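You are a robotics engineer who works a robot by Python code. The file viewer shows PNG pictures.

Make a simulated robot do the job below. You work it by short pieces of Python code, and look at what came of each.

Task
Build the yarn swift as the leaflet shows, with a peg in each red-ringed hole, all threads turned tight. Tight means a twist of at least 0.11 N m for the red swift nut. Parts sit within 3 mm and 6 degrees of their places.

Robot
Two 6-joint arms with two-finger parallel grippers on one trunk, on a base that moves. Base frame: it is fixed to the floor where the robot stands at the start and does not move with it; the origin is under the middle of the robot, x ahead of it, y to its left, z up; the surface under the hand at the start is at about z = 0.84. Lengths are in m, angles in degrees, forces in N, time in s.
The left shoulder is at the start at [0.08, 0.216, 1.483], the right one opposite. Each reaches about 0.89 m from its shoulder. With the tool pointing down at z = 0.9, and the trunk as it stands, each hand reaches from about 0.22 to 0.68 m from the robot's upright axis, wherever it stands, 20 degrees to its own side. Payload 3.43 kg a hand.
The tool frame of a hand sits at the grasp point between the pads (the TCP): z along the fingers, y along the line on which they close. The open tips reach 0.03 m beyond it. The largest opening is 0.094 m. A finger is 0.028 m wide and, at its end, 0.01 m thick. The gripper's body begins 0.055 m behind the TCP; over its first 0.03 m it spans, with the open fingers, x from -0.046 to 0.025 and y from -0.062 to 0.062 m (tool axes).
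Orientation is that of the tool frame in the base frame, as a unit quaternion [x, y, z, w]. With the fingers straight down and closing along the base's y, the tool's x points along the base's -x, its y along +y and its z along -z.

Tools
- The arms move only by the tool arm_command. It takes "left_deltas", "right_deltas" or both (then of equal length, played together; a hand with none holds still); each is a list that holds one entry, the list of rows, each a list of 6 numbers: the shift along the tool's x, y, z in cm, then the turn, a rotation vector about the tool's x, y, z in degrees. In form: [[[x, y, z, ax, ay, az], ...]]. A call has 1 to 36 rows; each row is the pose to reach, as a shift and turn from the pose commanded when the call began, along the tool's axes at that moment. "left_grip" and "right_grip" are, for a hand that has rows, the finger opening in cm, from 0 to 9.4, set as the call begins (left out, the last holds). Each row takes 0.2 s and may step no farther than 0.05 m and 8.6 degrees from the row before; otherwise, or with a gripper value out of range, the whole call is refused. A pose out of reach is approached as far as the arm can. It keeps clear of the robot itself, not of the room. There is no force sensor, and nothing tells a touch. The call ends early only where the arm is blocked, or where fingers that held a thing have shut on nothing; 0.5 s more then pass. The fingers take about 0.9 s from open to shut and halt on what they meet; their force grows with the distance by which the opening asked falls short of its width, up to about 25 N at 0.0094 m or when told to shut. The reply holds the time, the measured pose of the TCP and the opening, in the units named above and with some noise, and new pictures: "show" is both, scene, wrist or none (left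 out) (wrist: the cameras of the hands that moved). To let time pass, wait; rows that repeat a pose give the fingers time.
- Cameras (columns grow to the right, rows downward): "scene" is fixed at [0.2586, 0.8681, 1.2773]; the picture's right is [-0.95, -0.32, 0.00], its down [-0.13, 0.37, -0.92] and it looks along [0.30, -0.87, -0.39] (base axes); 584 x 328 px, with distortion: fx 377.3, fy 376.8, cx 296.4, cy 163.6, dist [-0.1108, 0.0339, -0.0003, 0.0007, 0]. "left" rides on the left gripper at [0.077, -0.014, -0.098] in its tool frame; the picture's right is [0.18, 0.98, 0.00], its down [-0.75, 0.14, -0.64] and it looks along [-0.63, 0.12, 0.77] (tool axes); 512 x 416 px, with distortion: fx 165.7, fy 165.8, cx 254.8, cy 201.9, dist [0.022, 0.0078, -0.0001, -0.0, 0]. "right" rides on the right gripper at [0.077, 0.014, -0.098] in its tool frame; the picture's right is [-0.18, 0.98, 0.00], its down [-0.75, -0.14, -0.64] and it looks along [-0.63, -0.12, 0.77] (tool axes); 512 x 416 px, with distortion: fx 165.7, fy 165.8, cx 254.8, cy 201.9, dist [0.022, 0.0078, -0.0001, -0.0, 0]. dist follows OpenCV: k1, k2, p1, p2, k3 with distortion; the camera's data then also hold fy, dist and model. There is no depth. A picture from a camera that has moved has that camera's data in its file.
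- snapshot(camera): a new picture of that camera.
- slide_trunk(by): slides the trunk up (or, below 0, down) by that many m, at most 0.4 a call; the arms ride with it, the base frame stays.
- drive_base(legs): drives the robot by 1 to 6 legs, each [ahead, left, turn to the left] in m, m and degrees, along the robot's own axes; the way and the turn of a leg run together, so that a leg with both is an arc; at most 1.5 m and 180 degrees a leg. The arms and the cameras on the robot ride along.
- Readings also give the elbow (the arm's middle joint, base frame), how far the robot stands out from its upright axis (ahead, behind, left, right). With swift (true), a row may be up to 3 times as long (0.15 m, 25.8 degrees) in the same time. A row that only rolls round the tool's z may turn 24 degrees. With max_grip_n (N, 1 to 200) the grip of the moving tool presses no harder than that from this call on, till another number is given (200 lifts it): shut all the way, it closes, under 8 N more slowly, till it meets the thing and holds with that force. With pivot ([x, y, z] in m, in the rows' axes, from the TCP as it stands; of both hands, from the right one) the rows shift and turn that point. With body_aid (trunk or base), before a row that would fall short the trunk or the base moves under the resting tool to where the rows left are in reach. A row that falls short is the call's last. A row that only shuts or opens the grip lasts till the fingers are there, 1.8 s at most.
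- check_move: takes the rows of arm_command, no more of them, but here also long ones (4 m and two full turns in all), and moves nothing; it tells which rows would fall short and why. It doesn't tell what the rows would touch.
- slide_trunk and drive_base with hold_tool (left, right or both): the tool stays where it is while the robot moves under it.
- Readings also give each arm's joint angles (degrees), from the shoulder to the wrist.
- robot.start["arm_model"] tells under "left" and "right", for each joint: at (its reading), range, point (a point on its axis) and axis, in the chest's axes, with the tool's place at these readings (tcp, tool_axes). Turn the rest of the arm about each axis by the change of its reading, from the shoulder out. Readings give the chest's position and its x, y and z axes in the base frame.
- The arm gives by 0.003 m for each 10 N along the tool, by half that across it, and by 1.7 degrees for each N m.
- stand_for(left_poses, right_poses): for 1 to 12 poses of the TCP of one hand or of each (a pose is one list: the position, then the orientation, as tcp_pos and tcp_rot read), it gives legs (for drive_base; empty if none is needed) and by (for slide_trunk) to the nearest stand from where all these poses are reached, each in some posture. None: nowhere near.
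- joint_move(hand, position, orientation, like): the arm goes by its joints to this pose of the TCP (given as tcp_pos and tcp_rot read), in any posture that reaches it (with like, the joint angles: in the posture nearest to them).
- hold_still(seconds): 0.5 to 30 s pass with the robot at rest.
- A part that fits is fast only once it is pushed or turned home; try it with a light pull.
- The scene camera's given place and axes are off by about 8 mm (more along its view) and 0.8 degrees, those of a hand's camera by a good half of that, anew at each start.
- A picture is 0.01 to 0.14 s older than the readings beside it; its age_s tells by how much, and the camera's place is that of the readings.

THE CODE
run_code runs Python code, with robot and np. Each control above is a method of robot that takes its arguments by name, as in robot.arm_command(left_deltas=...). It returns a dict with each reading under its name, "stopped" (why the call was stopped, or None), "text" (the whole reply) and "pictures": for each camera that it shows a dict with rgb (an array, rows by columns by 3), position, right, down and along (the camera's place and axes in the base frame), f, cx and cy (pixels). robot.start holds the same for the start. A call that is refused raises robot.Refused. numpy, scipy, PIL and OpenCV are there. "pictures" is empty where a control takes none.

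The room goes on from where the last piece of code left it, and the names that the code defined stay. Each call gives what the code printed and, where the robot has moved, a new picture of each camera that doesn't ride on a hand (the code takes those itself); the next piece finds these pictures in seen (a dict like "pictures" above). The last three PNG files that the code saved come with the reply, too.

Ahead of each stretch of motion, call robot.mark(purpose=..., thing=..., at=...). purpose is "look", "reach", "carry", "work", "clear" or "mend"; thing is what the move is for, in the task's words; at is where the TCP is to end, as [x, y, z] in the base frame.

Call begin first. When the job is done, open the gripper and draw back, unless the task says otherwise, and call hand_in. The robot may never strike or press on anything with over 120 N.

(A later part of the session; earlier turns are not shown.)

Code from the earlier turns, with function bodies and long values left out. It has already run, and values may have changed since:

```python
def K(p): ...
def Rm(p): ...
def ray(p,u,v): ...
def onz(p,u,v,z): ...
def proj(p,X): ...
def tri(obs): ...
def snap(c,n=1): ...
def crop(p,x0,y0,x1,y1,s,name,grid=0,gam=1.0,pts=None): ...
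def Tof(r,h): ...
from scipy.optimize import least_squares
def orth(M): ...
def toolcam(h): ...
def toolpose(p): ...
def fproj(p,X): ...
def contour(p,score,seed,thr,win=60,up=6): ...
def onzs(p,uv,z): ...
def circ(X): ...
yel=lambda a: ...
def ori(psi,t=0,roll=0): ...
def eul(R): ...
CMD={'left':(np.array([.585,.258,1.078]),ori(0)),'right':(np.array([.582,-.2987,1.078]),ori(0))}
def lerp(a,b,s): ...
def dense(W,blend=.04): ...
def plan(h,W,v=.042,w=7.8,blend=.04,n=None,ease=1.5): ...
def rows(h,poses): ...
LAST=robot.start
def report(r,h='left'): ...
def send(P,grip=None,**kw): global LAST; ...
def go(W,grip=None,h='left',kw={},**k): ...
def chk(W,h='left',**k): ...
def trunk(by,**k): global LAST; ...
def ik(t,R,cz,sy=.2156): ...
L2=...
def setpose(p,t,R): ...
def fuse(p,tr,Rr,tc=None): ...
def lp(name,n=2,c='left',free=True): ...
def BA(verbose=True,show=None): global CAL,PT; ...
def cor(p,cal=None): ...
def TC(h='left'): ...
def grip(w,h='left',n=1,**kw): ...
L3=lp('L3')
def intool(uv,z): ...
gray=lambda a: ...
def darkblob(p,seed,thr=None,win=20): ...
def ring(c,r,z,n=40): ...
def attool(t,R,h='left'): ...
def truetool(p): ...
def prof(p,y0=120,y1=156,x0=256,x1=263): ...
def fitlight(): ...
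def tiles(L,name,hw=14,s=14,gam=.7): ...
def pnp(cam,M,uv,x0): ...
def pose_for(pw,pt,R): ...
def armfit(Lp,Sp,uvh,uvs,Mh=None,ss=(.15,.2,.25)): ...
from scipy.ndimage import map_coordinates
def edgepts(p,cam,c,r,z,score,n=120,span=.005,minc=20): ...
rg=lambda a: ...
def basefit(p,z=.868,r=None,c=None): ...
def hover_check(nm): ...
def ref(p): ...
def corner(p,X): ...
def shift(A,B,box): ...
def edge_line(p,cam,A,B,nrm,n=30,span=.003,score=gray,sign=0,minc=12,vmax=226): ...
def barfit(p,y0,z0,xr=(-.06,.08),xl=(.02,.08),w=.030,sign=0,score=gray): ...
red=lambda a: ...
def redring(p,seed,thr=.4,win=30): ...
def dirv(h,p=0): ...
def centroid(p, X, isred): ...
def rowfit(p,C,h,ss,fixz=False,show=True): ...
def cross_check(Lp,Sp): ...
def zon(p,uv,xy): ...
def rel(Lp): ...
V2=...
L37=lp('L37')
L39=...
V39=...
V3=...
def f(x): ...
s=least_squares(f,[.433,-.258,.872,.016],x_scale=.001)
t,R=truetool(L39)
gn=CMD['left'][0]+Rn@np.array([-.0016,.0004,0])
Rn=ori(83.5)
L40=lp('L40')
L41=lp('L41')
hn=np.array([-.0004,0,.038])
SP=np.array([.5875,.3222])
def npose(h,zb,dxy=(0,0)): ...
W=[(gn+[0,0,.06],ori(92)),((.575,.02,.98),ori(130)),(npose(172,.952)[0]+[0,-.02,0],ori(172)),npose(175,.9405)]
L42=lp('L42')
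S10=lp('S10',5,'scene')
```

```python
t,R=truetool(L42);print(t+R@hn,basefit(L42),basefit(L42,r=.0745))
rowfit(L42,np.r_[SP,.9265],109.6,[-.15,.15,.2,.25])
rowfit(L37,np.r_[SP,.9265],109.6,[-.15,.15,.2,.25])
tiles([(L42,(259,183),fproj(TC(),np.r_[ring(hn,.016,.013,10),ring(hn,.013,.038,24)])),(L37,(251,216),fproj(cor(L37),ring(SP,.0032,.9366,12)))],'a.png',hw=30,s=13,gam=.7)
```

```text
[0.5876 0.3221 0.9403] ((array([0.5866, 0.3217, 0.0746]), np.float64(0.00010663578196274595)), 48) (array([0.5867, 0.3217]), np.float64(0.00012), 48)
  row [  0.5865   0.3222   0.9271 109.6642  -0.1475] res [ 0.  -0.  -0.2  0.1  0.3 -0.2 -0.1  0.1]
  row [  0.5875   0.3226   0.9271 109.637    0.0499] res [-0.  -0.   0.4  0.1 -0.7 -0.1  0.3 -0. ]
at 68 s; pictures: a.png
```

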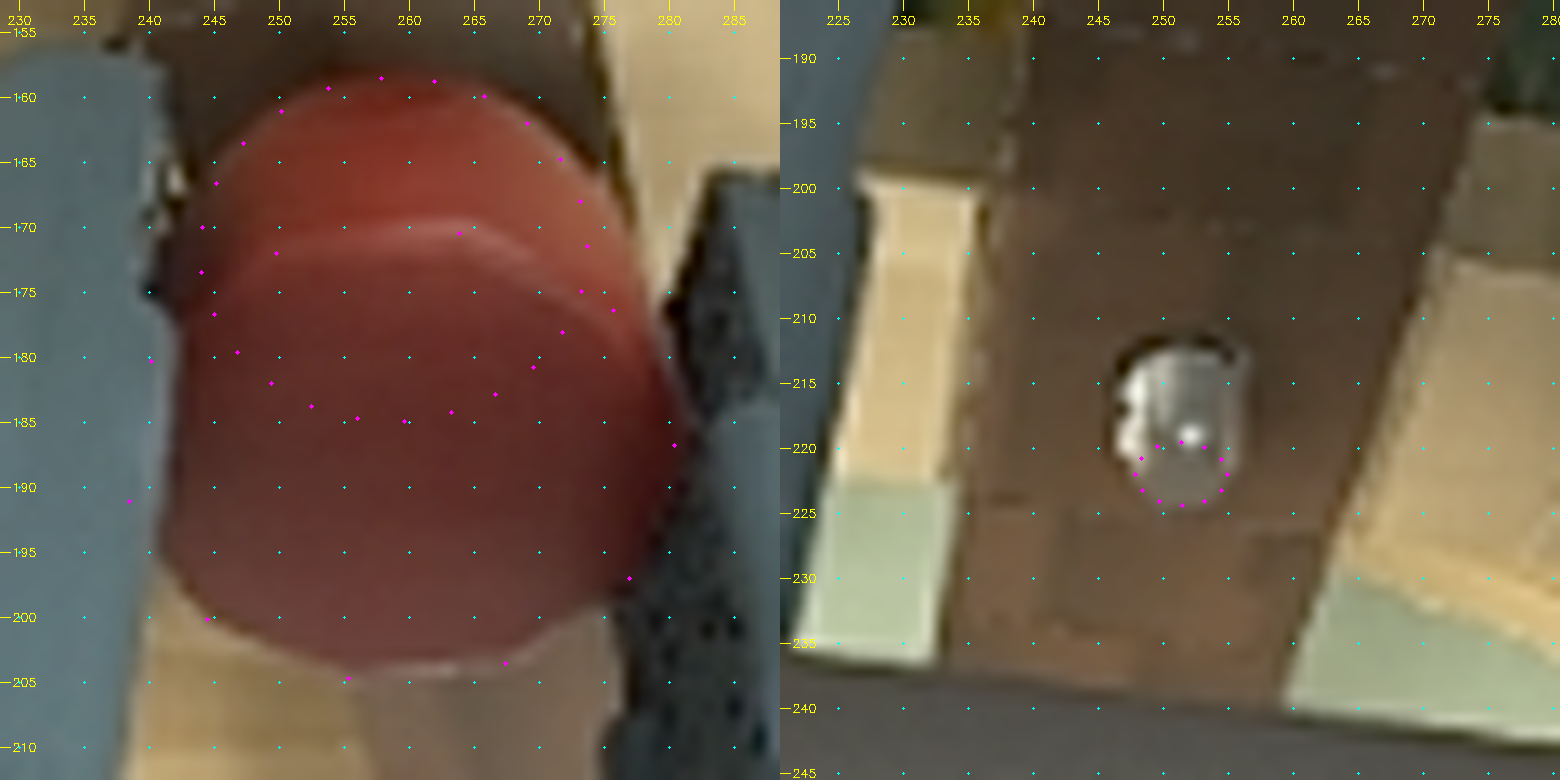

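```python
hn=np.array([.0003,-.0002,.038]); SP=np.array([.5870,.3220]); HL=109.65
def crossfit(p,h0=None,show=True):
    h0=HL if h0 is None else h0
    c=cor(p);t,R=truetool(p);obs=[];C=np.r_[SP,.927]
    for dh in(0,-90):
        for s in(-.25,-.2,-.15,.15,.2,.25):
            X=C+s*dirv(h0+dh)
            if (X-c['position'])@c['along']<.05: continue
            uv=fproj(c,ring(X,.012,.927,8))
            if uv[:,0].min()<2 or uv[:,0].max()>509 or uv[:,1].min()<2: continue
            if ((uv[:,0]>110)&(uv[:,0]<430)&(uv[:,1]>222+(uv[:,0]-135)*.115)).any() or uv[:,1].max()>260: continue
            if ((uv[:,1]>150)&(uv[:,0]>215-(uv[:,1]-150)*.45)&(uv[:,0]<300+(uv[:,1]-150)*.45)).any(): continue
            obs.append((dh,s,centroid(p,X,abs(abs(s)-.2)<.01)))
    f=lambda x:np.r_[np.ravel([fproj(c,x[:3]+s*dirv(x[3]+dh))[0]-uv for dh,s,uv in obs])]
    s=least_squares(f,np.r_[C,h0],x_scale=[.001]*3+[.1],loss='soft_l1',f_scale=.5)
    if show: print('cross',s.x,'n',len(obs),'rms',s.fun.std().round(2),'tcp-centre mm',((t-s.x[:3])*1000).round(1))
    return s.x,t-s.x[:3]
crossfit(L42)
robot.mark(purpose='carry',thing='red swift nut',at=list(npose(175,.934)[0]))
r=go([npose(175,.939),npose(175,.9335)],v=.0025,blend=0,ease=.5)
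L43=lp('L43',free=False);crossfit(L43)
tiles([(L42,(259,183),None),(L43,(259,183),None)],'a.png',hw=36,s=10,gam=.7)
```

```text
cross [  0.5866   0.3217   0.9269 109.6024] n 4 rms 0.2 tcp-centre mm [ 1.2  0.5 51.4]
left t 68.9 tcp [0.5879 0.32   0.9736] [174.73  -0.13   0.22] err mm [ 1.2 -1.8  2.1] w 0.0329 q [11.8, 28.8, 0.0, 81.6, 0.3, -110.2, 163.1] chest 1.4032  
L43 cam-tool [0.5865 0.3204 0.9741] fused [0.5872 0.3202 0.9738] [174.73  -0.23   0.21]
cross [  0.5875   0.3215   0.9269 109.575 ] n 4 rms 0.21 tcp-centre mm [-0.3 -1.3 46.9]
at 69 s; pictures: scene, a.png
```

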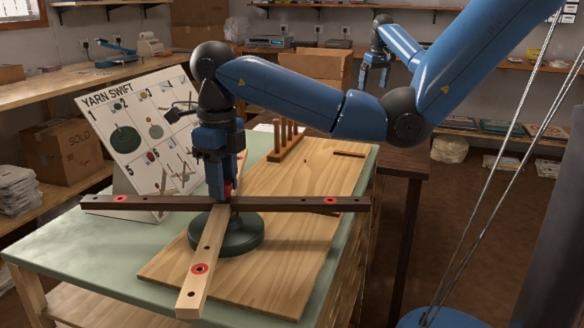

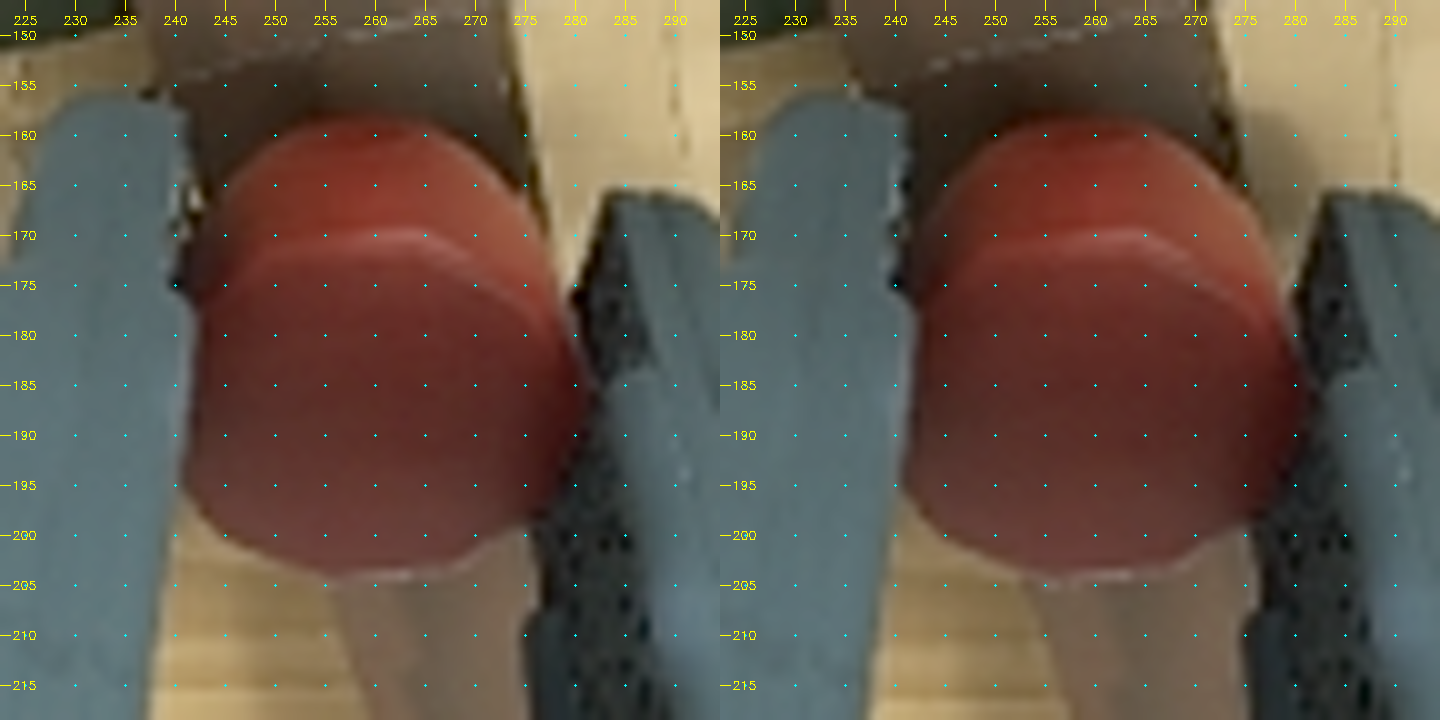

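```python
HD=175.
def turn(dh,p_end=None,step=22,grip=None,**kw):
    global HD,LAST
    n=int(np.ceil(abs(dh)/step))+(1 if abs(dh)>60 else 0);t,R=CMD['left'];p_end=t if p_end is None else np.array(p_end)
    w=np.ones(n)
    if abs(dh)>60: w[0]=w[-1]=.5
    S=np.cumsum(w)/w.sum()
    rw=[[list(map(float,np.r_[100*R.T@(p_end-t)*s,0,0,-dh*s])) for s in S]]
    a=dict(left_deltas=rw,**kw)
    if grip is not None:a['left_grip']=grip*100
    r=robot.arm_command(**a);LAST=r;HD+=dh;CMD['left']=(p_end,ori(HD));report(r)
    if r['stopped']: print(r['text'])
    return r
AX=np.array([.5872,.3223])
robot.mark(purpose='work',thing='red swift nut',at=[.5872,.3223,.965])
r=turn(-108,np.r_[AX,.9712])
L44=lp('L44',free=False);crossfit(L44)
crop(L44,0,0,512,260,3,'a.png',grid=20,gam=.7,pts=fproj(TC(),ring((0,0),.0162,.013,10)))
```

```text
left t 70.5 tcp [0.5879 0.3198 0.9735] [66.59  0.1  -0.06] err mm [ 0.7 -2.5  2.3] w 0.0329 q [11.7, 28.8, 0.0, 81.5, 0.0, -110.2, 55.0] chest 1.4031  
L44 cam-tool [0.5859 0.321  0.9741] fused [0.5869 0.3204 0.9738] [66.67  0.02 -0.11]
numpy/_core/_methods.py:222: RuntimeWarning: Degrees of freedom <= 0 for slice
  ret = _var(a, axis=axis, dtype=dtype, out=out, ddof=ddof,
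numpy/_core/_methods.py:180: RuntimeWarning: invalid value encountered in divide
  arrmean = um.true_divide(arrmean, div, out=arrmean,
numpy/_core/_methods.py:214: RuntimeWarning: invalid value encountered in scalar divide
  ret = ret.dtype.type(ret / rcount)
cross [  0.587   0.322   0.927 109.65 ] n 0 rms nan tcp-centre mm [-0.1 -1.6 46.8]
at 70 s; pictures: scene, a.png
```

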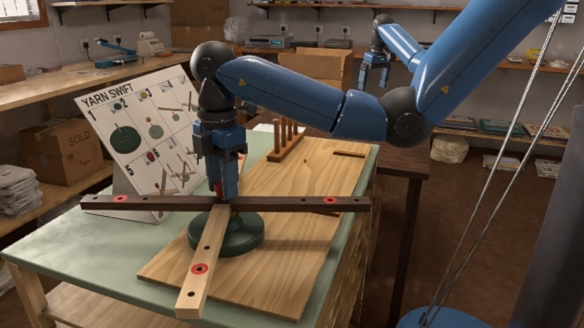

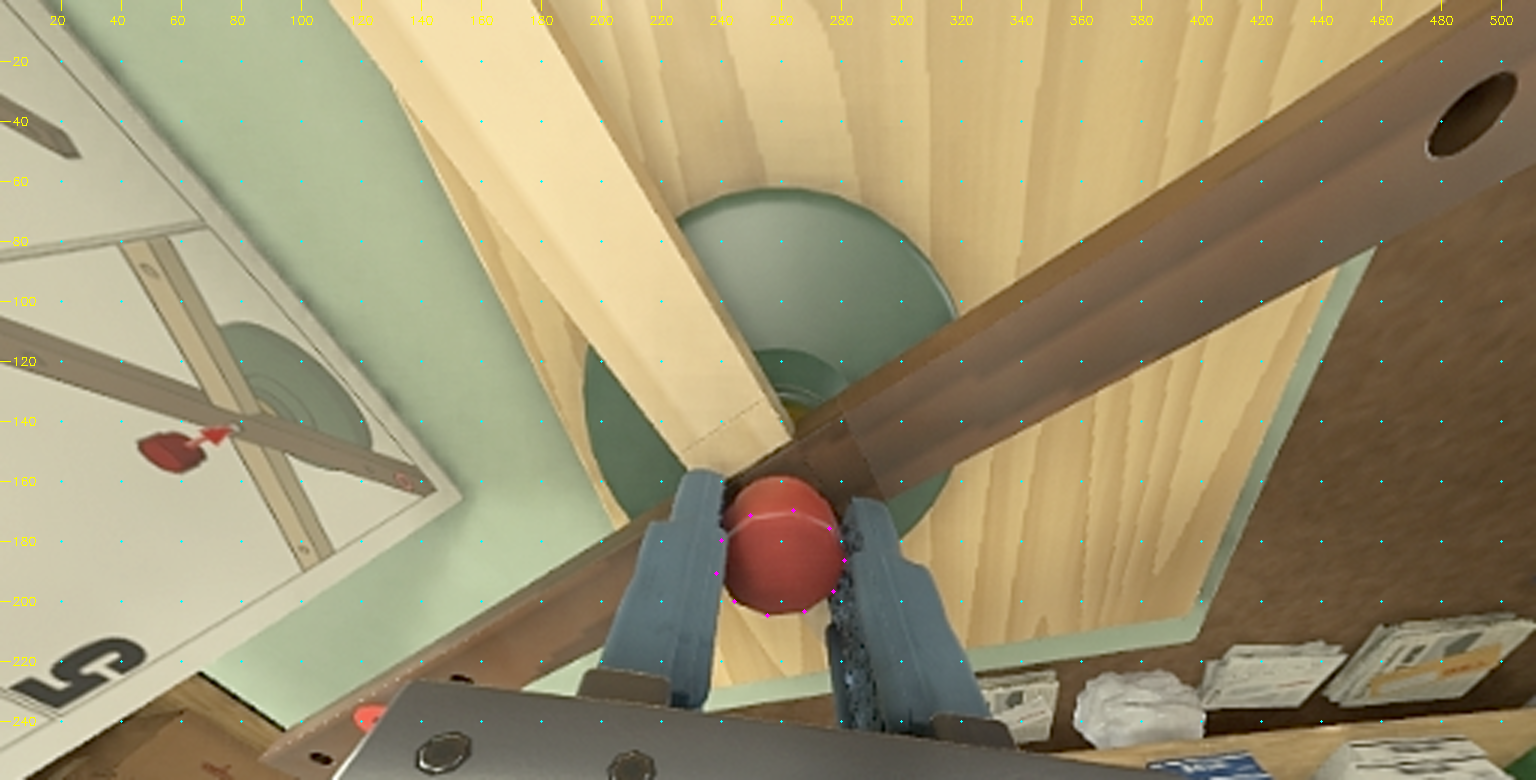

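```python
for p in(L42,L43,L44):
    t,R=truetool(p);b=basefit(p,r=.0745);print(t+R@hn,b,((t+R@hn)[:2]-b[0])*1000,basefit(p)[0][0])
tiles([(L43,(259,183),None),(L44,(259,183),None)],'a.png',hw=36,s=10,gam=.7)
S11=lp('S11',6,'scene');crop(S11,200,170,250,210,20,'b.png',grid=5,gam=.6)
crop(L44,0,60,170,200,7,'c.png',gam=.9)
```

```text
[0.5883 0.3222 0.9403] (array([0.5867, 0.3217]), np.float64(0.00012), 47) [1.6285 0.4503] [0.5866 0.3217 0.0746]
[0.5876 0.3202 0.9358] (array([0.5875, 0.3216]), np.float64(0.00015), 46) [ 0.117  -1.4157] [0.5873 0.3215 0.0747]
[0.587  0.32   0.9358] (array([0.5874, 0.3223]), np.float64(0.00024), 56) [-0.333  -2.2347] [0.5874 0.3223 0.0746]
at 70 s; pictures: a.png, b.png, c.png
```

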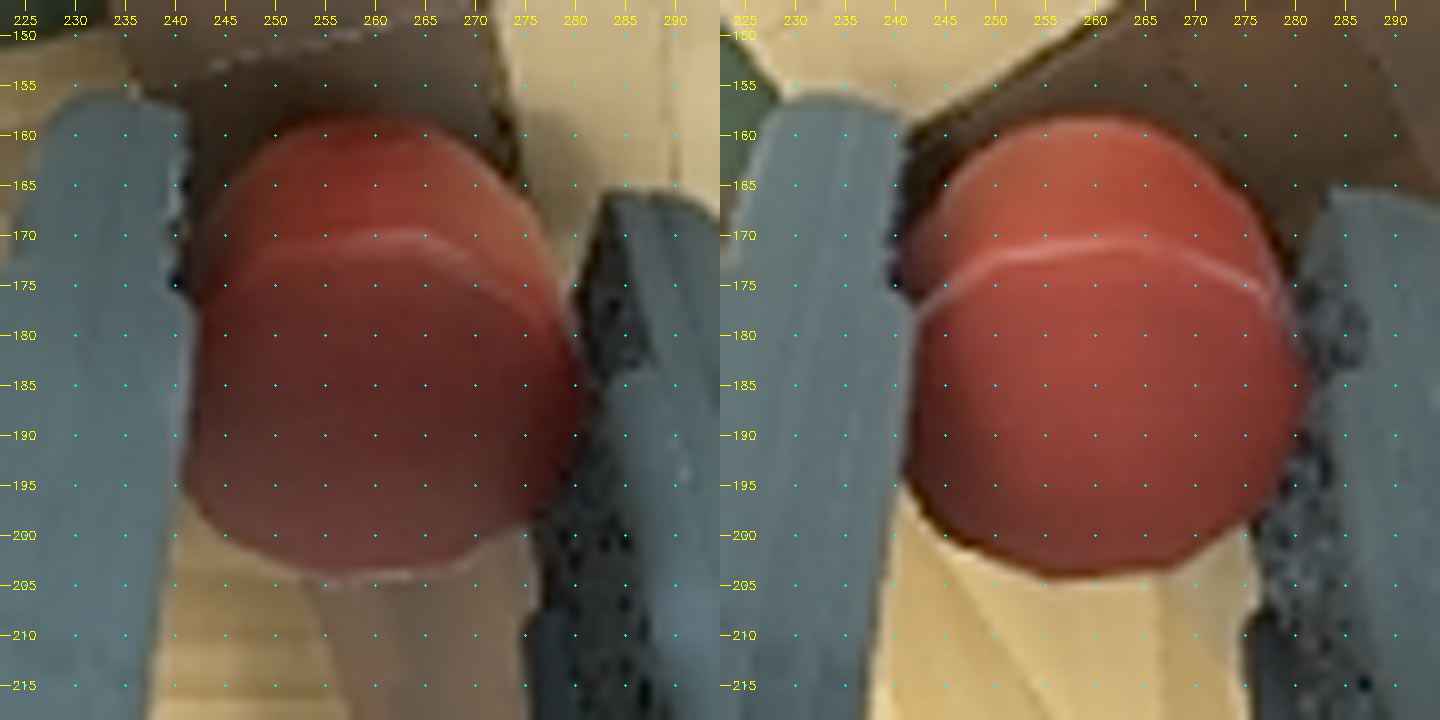

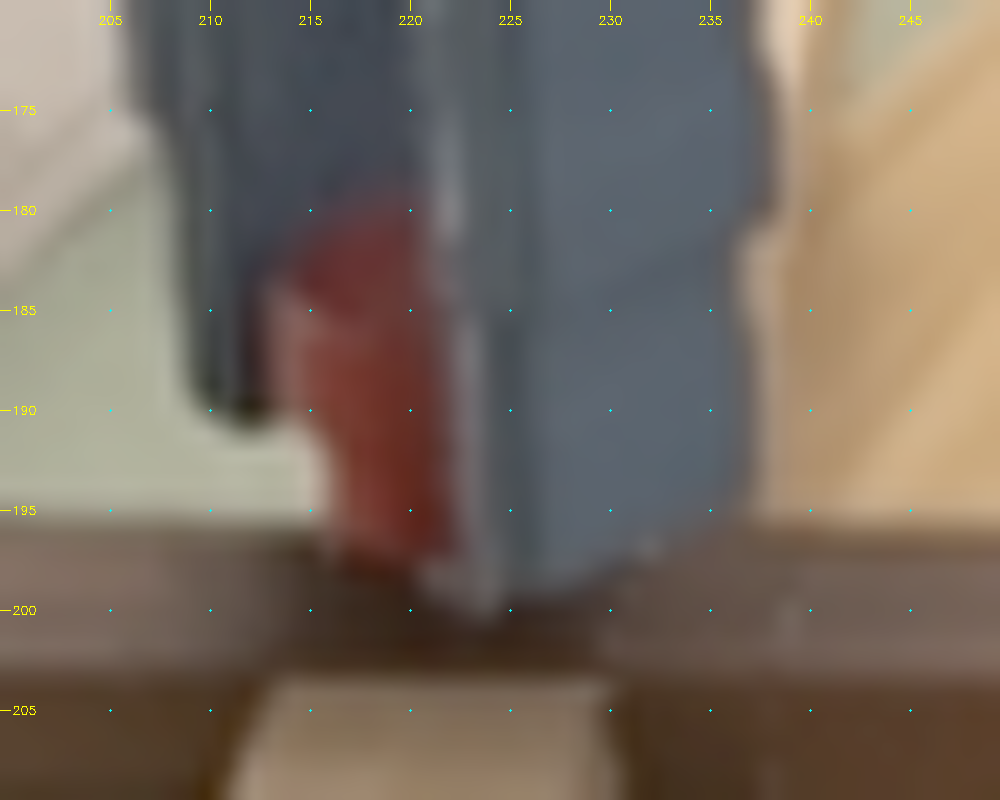

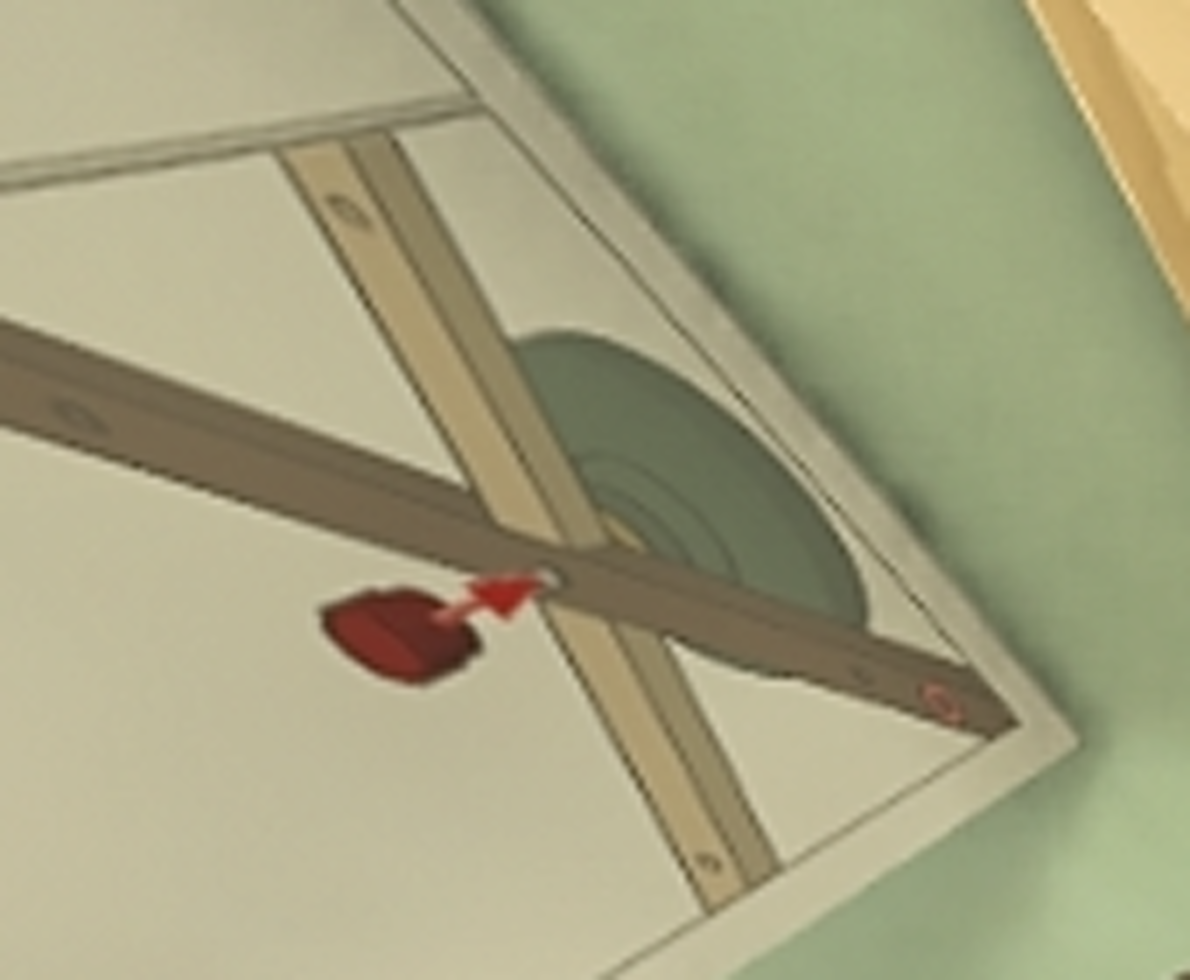

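```python
AX=np.array([.5873,.3236])
t0,R0_=CMD['left']
pp=[(np.r_[AX[0],.3230,.9728],-8),(np.r_[AX,.9730],-16),(np.r_[AX,.9722],-30),(np.r_[AX,.9710],-47)]
r=robot.arm_command(left_deltas=[[list(map(float,np.r_[100*R0_.T@(p-t0),0,0,-a])) for p,a in pp]]);LAST=r;HD-=47;CMD['left']=(pp[-1][0],ori(HD));report(r)
def nutchk(nm):
    p=lp(nm,free=False);t,R=truetool(p);b=basefit(p,r=.0745);print('nut-base mm',(((t+R@hn)[:2]-b[0])*1000).round(2));
    try: crossfit(p)
    except Exception as e: print(e)
    return p
L45=nutchk('L45')
tiles([(L44,(259,183),None),(L45,(259,183),None)],'a.png',hw=36,s=10,gam=.7)
```

```text
left t 71.7 tcp [0.5873 0.3216 0.9714] [19.7  -0.13 -0.09] err mm [ 0.  -2.   0.4] w 0.0329 q [11.8, 28.8, 0.0, 81.2, 0.1, -110.0, 8.0] chest 1.4031  
L45 cam-tool [0.5881 0.3212 0.9718] fused [0.5877 0.3214 0.9716] [19.67 -0.12 -0.11]
nut-base mm [-0.36 -1.06]
cross [  0.5884   0.3226   0.9268 109.6444] n 3 rms 0.31 tcp-centre mm [-0.7 -1.2 44.9]
at 72 s; pictures: scene, a.png
```

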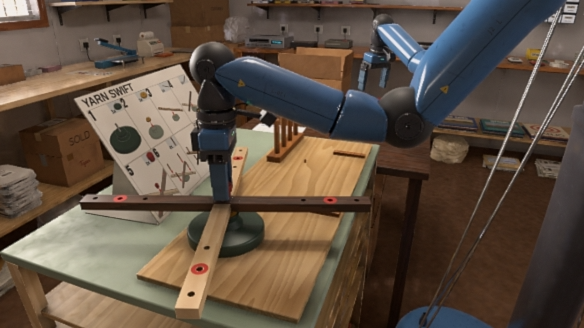

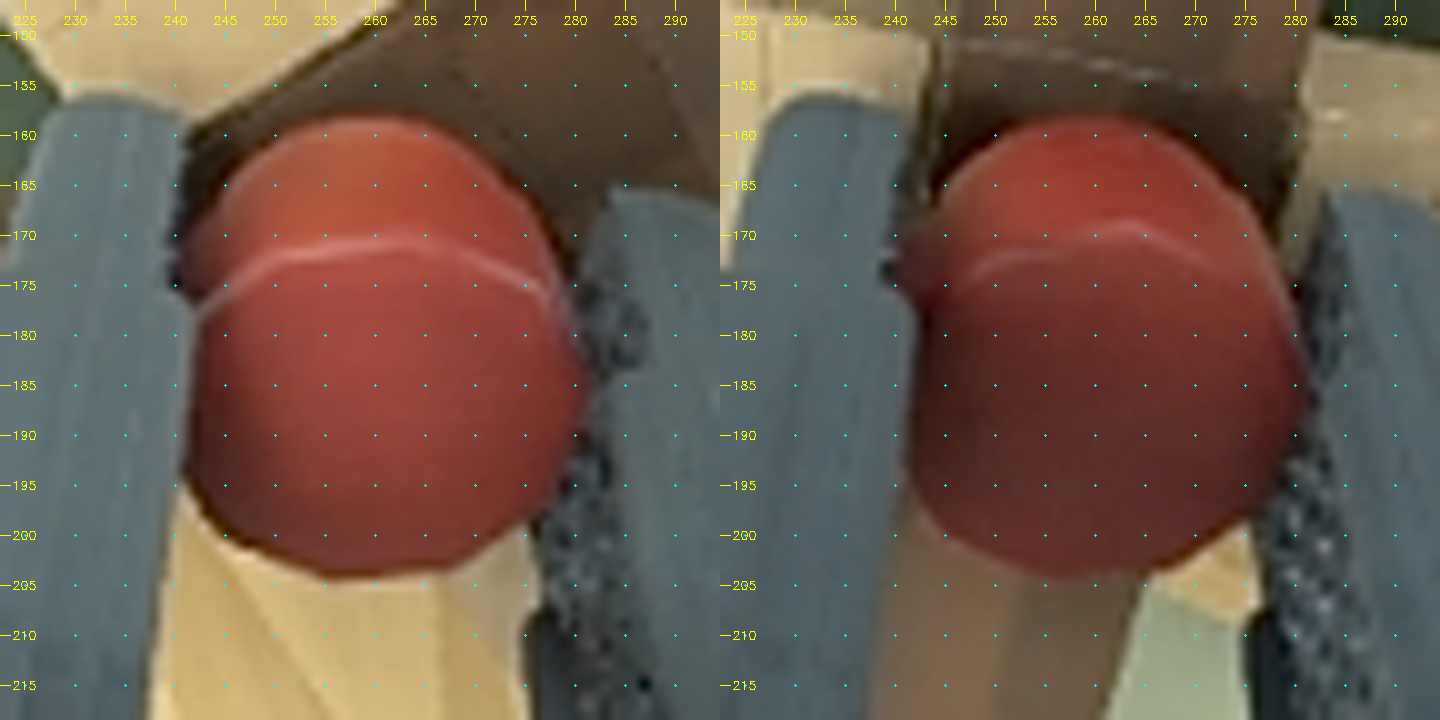

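```python
AX=np.array([.5875,.3242])
def turnpath(pp,**kw):
    global LAST,HD
    t0,R0_=CMD['left']
    r=robot.arm_command(left_deltas=[[list(map(float,np.r_[100*R0_.T@(np.array(p)-t0),0,0,-a])) for p,a in pp]],**kw);LAST=r;HD+=pp[-1][1];CMD['left']=(np.array(pp[-1][0]),ori(HD));report(r)
    if r['stopped']:print(r['text'])
    return r
r=turnpath([(np.r_[AX,z],a) for z,a in((.970,-8),(.969,-24),(.9688,-46),(.9687,-68),(.9686,-90))])
L46=nutchk('L46')
S11=lp('S11',3,'scene');x=rowfit(S11,np.r_[SP,.9275],19.6,[-.25,-.2,-.15,.15,.2,.25],True)
tiles([(L45,(259,183),None),(L46,(259,183),None)],'a.png',hw=36,s=10,gam=.7)
```

```text
left t 73.0 tcp [0.5884 0.3225 0.9704] [-69.8   -0.23   0.12] err mm [ 0.9 -1.7  1.8] w 0.0329 q [11.8, 28.7, 0.0, 81.1, -0.2, -109.6, -81.8] chest 1.4032  
L46 cam-tool [0.5871 0.3228 0.97  ] fused [0.5877 0.3226 0.9702] [-69.83  -0.29   0.1 ]
nut-base mm [-0.14  0.44]
cross [  0.5881   0.3222   0.9272 109.6372] n 3 rms 0.22 tcp-centre mm [-0.3  0.4 43. ]
  row [ 0.5875  0.3225  0.9275 20.0529  1.0171] res [-0.2 -0.  -0.2  0.2  0.1 -0.   0.3  0.2  0.  -0.1 -0.   0.1]
at 73 s; pictures: scene, a.png
```

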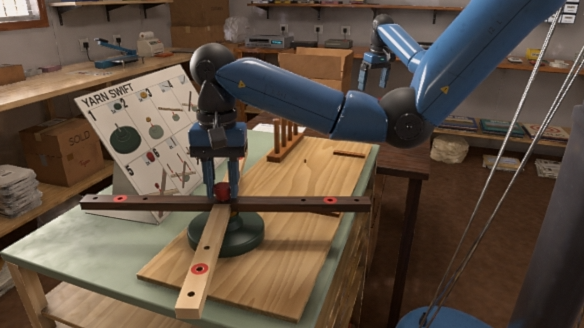

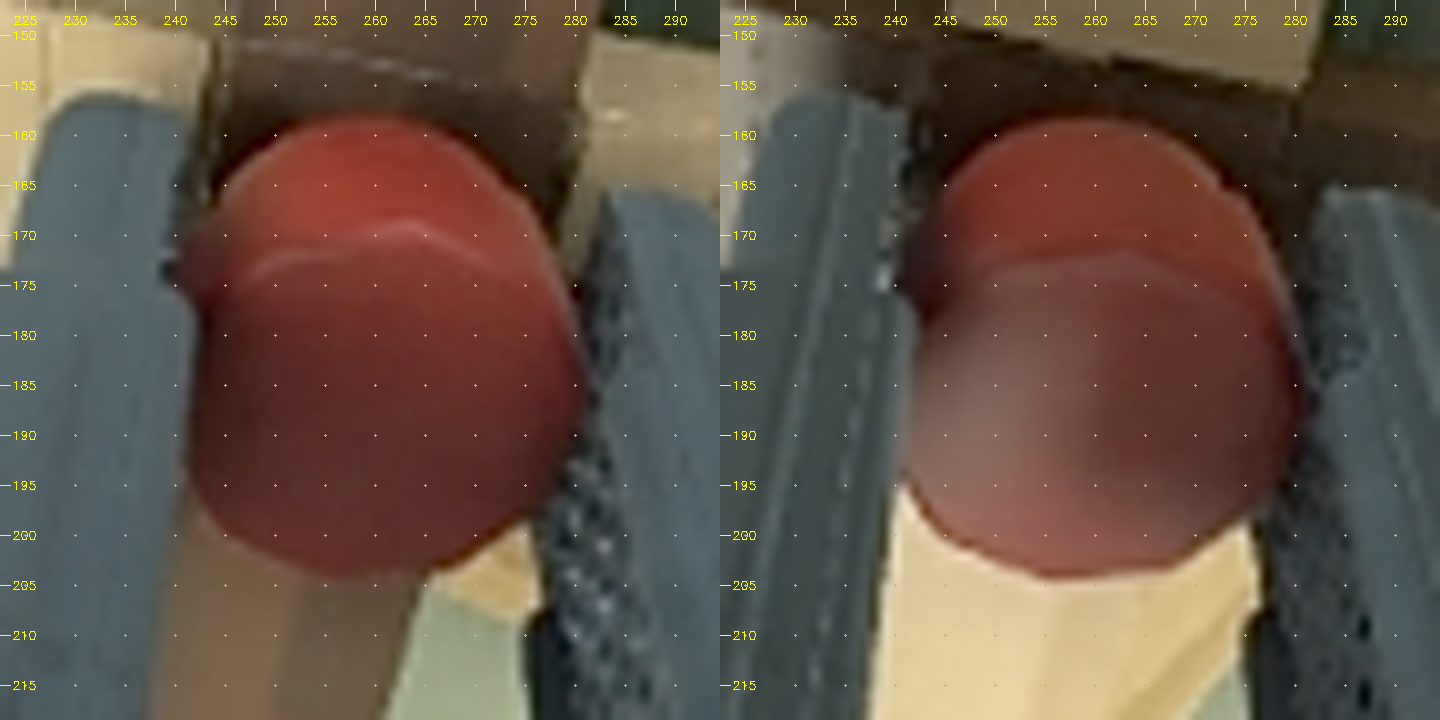

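```python
AX=np.array([.5876,.3239])
r=turn(-82,np.r_[AX,.968])
L47=nutchk('L47')
tiles([(L46,(259,183),None),(L47,(259,183),None)],'a.png',hw=36,s=10,gam=.7)
```

```text
left t 74.4 tcp [0.5878 0.322  0.9687] [-151.98   -0.      0.  ] err mm [ 0.2 -1.9  0.7] w 0.0329 q [11.9, 28.7, 0.0, 80.7, 0.0, -109.5, -163.7] chest 1.4032  
L47 cam-tool [0.587  0.3218 0.968 ] fused [0.5874 0.3219 0.9684] [-151.89   -0.03   -0.01]
nut-base mm [0.46 0.6 ]
cross [  0.5873   0.3213   0.9264 109.5433] n 4 rms 0.11 tcp-centre mm [ 0.1  0.5 41.9]
at 74 s; pictures: scene, a.png
```

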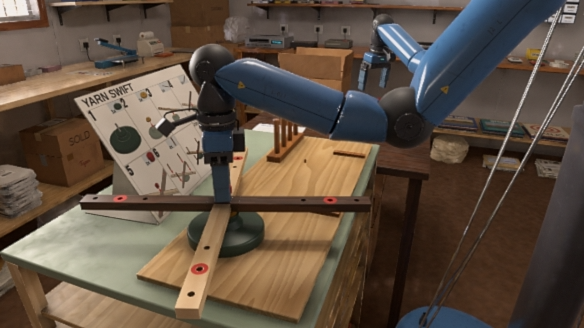

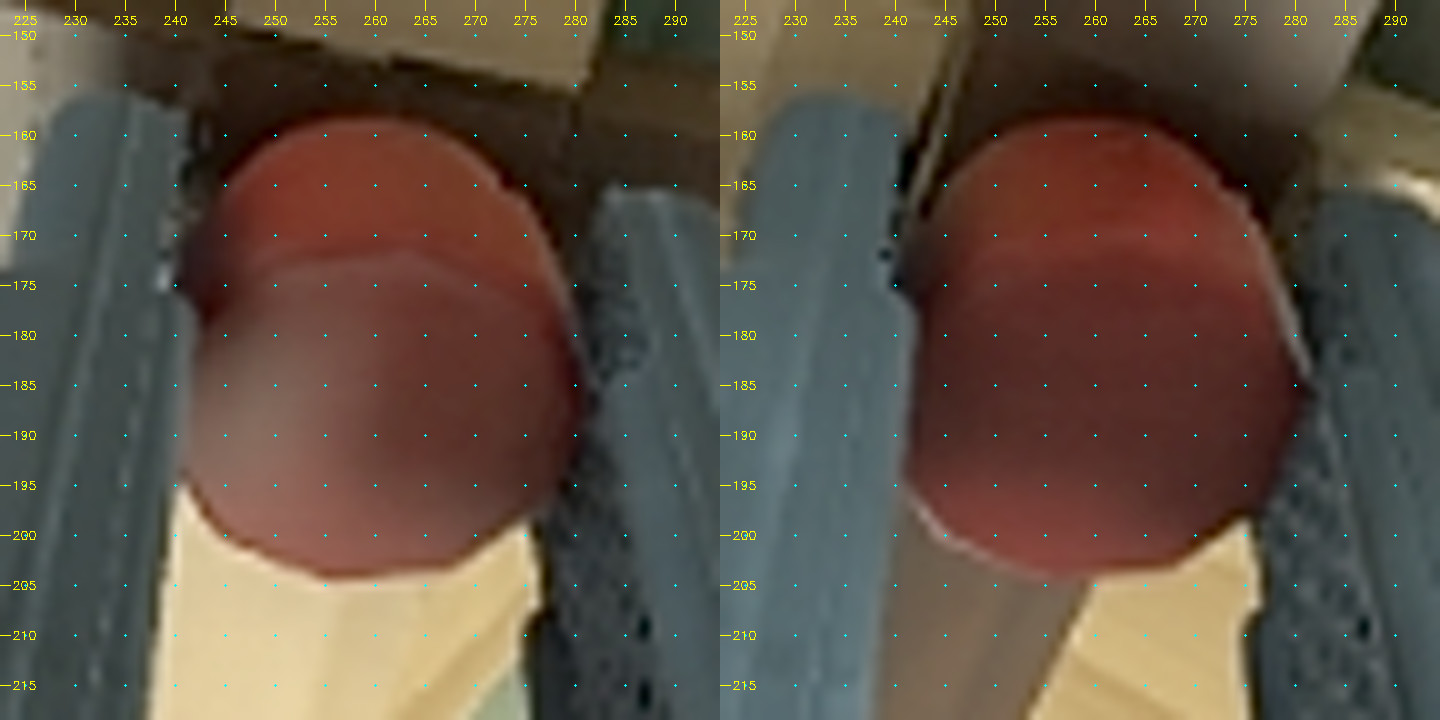

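```python
def rewind(dh):
    p=CMD['left'][0];n=int(np.ceil(dh/23.5))
    a=np.r_[0,0,np.linspace(0,dh,n+1)[1:]]
    return turnpath([(p,x) for x in a],left_grip=4.4,max_grip_n=200)
r=rewind(324)
L48=nutchk('L48')
tiles([(L47,(259,183),None),(L48,(259,183),fproj(TC(),ring((0,0),.0162,.013,10)))],'a.png',hw=36,s=10,gam=.7)
S11=lp('S11',6,'scene');crop(S11,200,170,250,210,20,'b.png',grid=5,gam=.6)
```

```text
left t 78.9 tcp [0.588  0.3225 0.9688] [172.09  -0.11  -0.01] err mm [ 0.4 -1.4  0.8] w 0.0441 q [11.9, 28.7, 0.0, 80.8, 0.1, -109.3, 160.2] chest 1.4032  
L48 cam-tool [0.5872 0.3234 0.9676] fused [0.5876 0.3229 0.9682] [172.02  -0.24  -0.03]
nut-base mm [0.93 0.9 ]
cross [  0.5873   0.3222   0.9263 109.547 ] n 4 rms 0.18 tcp-centre mm [ 0.3  0.7 41.9]
at 79 s; pictures: scene, a.png, b.png
```

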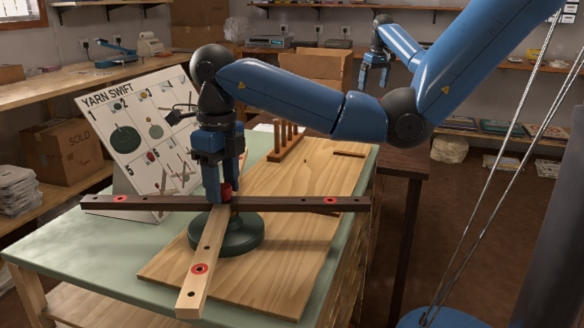

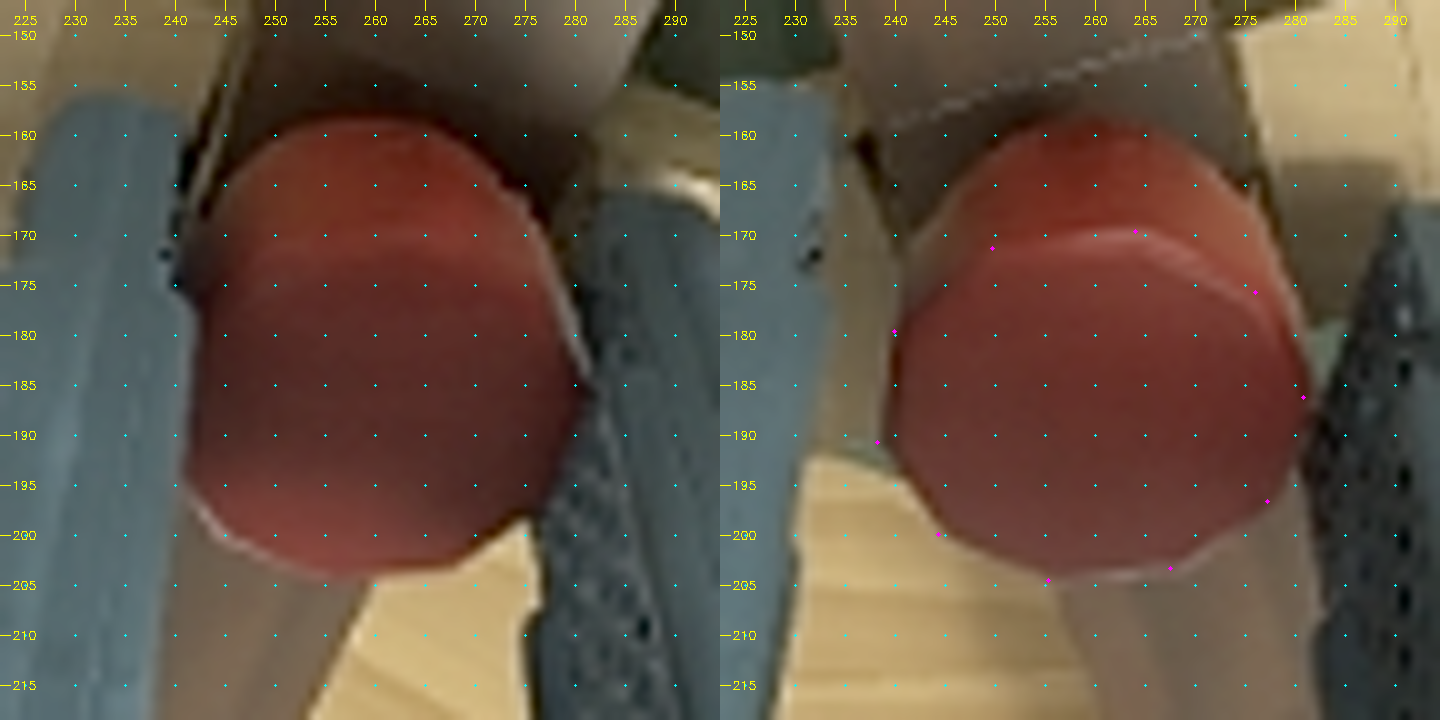

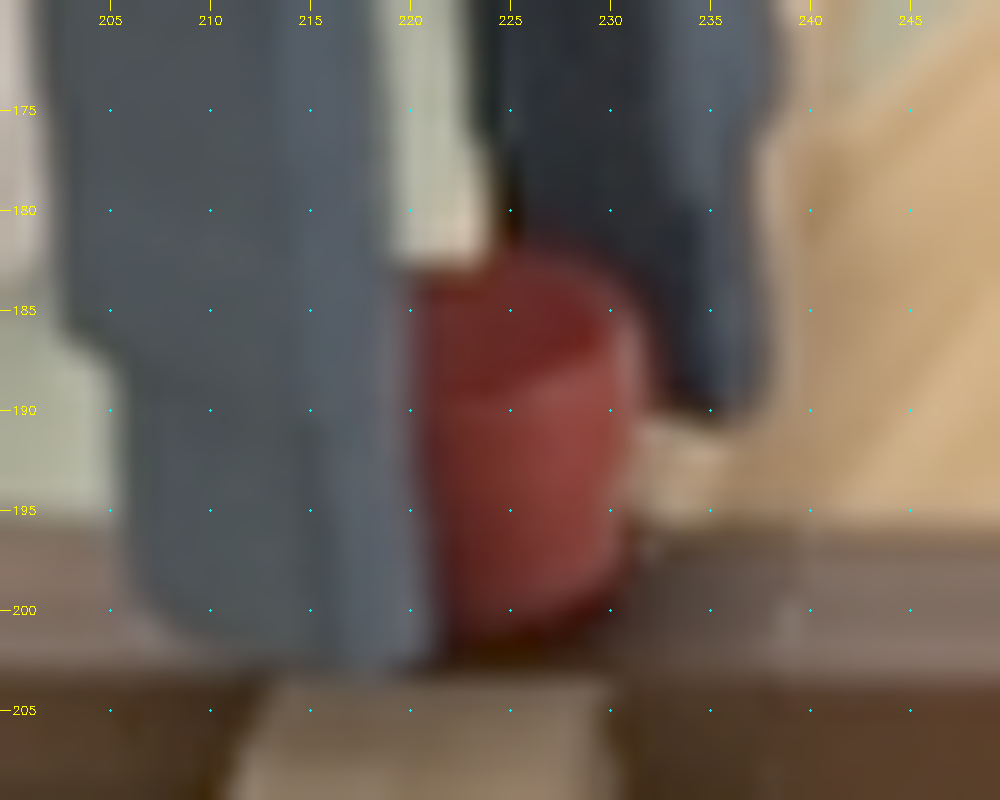

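```python
AX=np.array([.5874,.3236]);
r=send({'left':[(np.r_[AX,.968],ori(HD))]*5},grip=0,max_grip_n=5)
T=[]
r=turn(-62,np.r_[AX,.9668])
L49=nutchk('L49');T.append(L49)
x,o=crossfit(L49,show=False)
if abs(x[3]-109.6)<1:
    r=turn(-90,np.r_[AX,.9655])
    L50=nutchk('L50');T.append(L50)
tiles([(p,(259,183),fproj(TC(),ring((0,0),.0162,.013,10))) for p in T],'a.png',hw=36,s=10,gam=.7)
```

```text
left t 80.8 tcp [0.5881 0.3222 0.9694] [172.09  -0.11  -0.01] err mm [ 0.7 -1.4  1.4] w 0.0333 q [12.0, 28.6, 0.0, 81.0, 0.1, -109.4, 160.2] chest 1.4032  
left t 82.0 tcp [0.588  0.3222 0.9691] [110.04  -0.35  -0.1 ] err mm [ 0.6 -1.4  2.3] w 0.0333 q [12.0, 28.7, 0.0, 80.8, 0.3, -109.4, 98.1] chest 1.4038  
L49 cam-tool [0.5869 0.3227 0.9687] fused [0.5875 0.3225 0.9689] [109.98  -0.41  -0.09]
nut-base mm [ 0.4  -0.42]
cross [  0.5874   0.3224   0.9267 109.4506] n 3 rms 0.09 tcp-centre mm [ 0.   0.  42.2]
left t 83.5 tcp [0.5871 0.3226 0.9682] [19.92  0.21 -0.15] err mm [-0.3 -1.   2.7] w 0.0333 q [12.0, 28.4, 0.0, 81.0, 0.2, -109.1, 8.0] chest 1.4038  
L50 cam-tool [0.5865 0.323  0.9674] fused [0.5868 0.3228 0.9678] [19.87  0.18 -0.24]
nut-base mm [-0.29 -0.41]
cross [  0.5876   0.3235   0.9273 109.6626] n 3 rms 0.29 tcp-centre mm [-0.8 -0.7 40.6]
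at 83 s; pictures: scene, a.png
```

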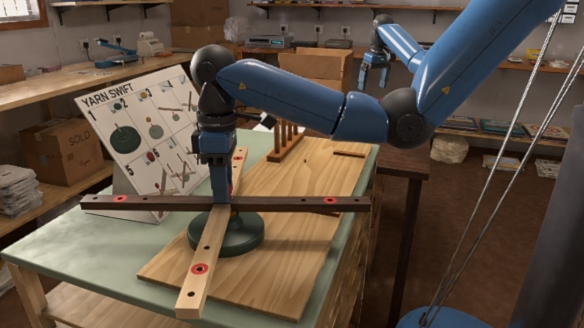

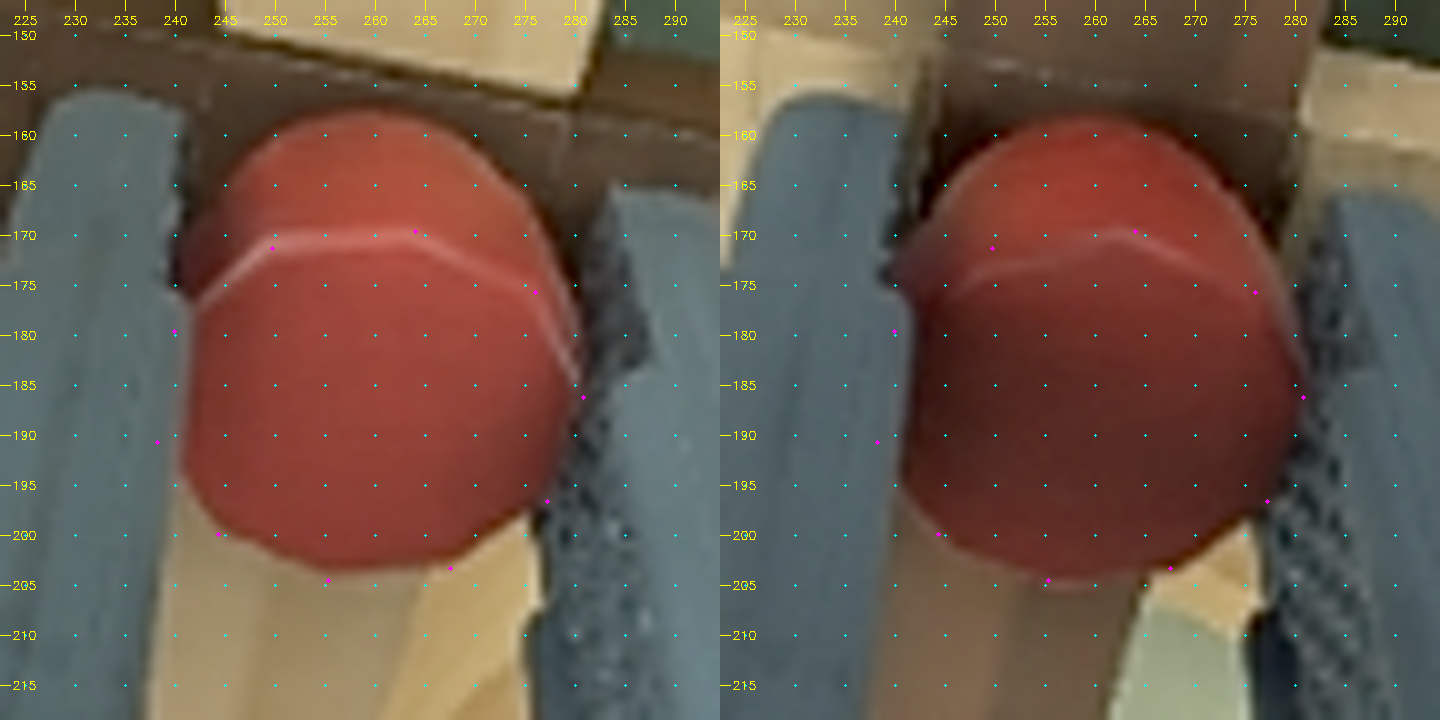

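```python
def stroke(total,z0,z1,step=22):
    n=int(np.ceil(abs(total)/step))+1;w=np.ones(n);w[0]=w[-1]=.5;S=np.cumsum(w)/w.sum()
    return turnpath([(np.r_[AX,z0+(z1-z0)*s],total*s) for s in S])
def nutfit(p):
    # far silhouette of the knob's top -> centre offset along the view, and flat angle
    tc=TC();img=(p['rgb'][...,1].astype(float));E=[]
    for a in np.radians(np.arange(115,246,3.)):
        rr=np.linspace(.012,.021,73);uv=fproj(tc,np.c_[rr*np.cos(a),rr*np.sin(a),np.full(73,.013)])
        v=map_coordinates(img,[uv[:,1],uv[:,0]],order=3,prefilter=False);g=np.gradient(v);k=g.argmax()
        if 3<k<69 and np.ptp(v)>20:E.append(uv[k])
    X=intool(np.array(E),.013)
    def f(x):
        d=X[:,:2]-x[:2];a=np.degrees(np.arctan2(d[:,1],d[:,0]))-x[2]
        return (np.hypot(*d.T)*np.cos(np.radians(a%36-18))-.0155)*1000
    s=min([least_squares(f,[0,0,a0],x_scale=[.001,.001,5],loss='soft_l1',f_scale=.15) for a0 in(-14,-7,0,7,14)],key=lambda s:s.cost)
    print('nut: xy at z13',(s.x[:2]*1000).round(2),'angle',((s.x[2]+18)%36-18).round(1),'n',len(E),'sd',s.fun.std().round(2));return s.x
def nuth(p):
    x=nutfit(p);c,_=crossfit(p,show=False);b=basefit(p,r=.0745)[0]
    uv=fproj(TC(),np.r_[x[:2],.013])[0]
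    print('  nut top above arms mm',((zon(p,uv,c[:2])-c[2])*1000).round(2),((zon(p,uv,b)-.9268)*1000).round(2),'heading',c[3].round(2));return x,c
r=stroke(-172,.9666,.966)
L51=nutchk('L51')
for p in(L43,L45,L46,L47,L48,L49,L50,L51): nuth(p)
tiles([(p,(259,183),fproj(TC(),ring((0,0),.0162,.013,10))) for p in (L47,L51)],'a.png',hw=36,s=10,gam=.7)
```

```text
left t 85.6 tcp [0.5866 0.3223 0.9663] [-152.23   -0.31    0.19] err mm [-0.8 -1.3  0.3] w 0.0333 q [11.9, 28.4, 0.0, 81.1, 0.1, -109.1, -164.0] chest 1.4038  
L51 cam-tool [0.5867 0.3224 0.9654] fused [0.5866 0.3224 0.9659] [-152.22   -0.34    0.18]
nut-base mm [0.57 0.57]
cross [  0.5867   0.3219   0.9258 109.5707] n 4 rms 0.1 tcp-centre mm [-0.1  0.5 40. ]
nut: xy at z13 [ 0.26 -0.54] angle -2.4 n 42 sd 0.36
  nut top above arms mm 33.98 34.21 heading 109.57
nut: xy at z13 [0.08 0.49] angle 1.4 n 43 sd 0.72
  nut top above arms mm 30.1 31.17 heading 109.64
nut: xy at z13 [-0.26 -0.1 ] angle -1.4 n 44 sd 0.69
  nut top above arms mm 29.47 30.71 heading 109.64
nut: xy at z13 [0.38 0.47] angle 0.5 n 43 sd 0.58
  nut top above arms mm 27.96 27.62 heading 109.54
nut: xy at z13 [ 0.33 -0.02] angle -2.4 n 44 sd 0.28
  nut top above arms mm 27.74 27.11 heading 109.55
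nut: xy at z13 [ 0.54 -0.02] angle 1.3 n 44 sd 0.15
  nut top above arms mm 28.26 28.22 heading 109.45
nut: xy at z13 [-0.25  0.34] angle -2.5 n 43 sd 0.78
  nut top above arms mm 26.57 28.2 heading 109.66
nut: xy at z13 [-0.25  0.61] angle -8.2 n 42 sd 0.24
  nut top above arms mm 27.08 26.14 heading 109.57
at 86 s; pictures: scene, a.png
```

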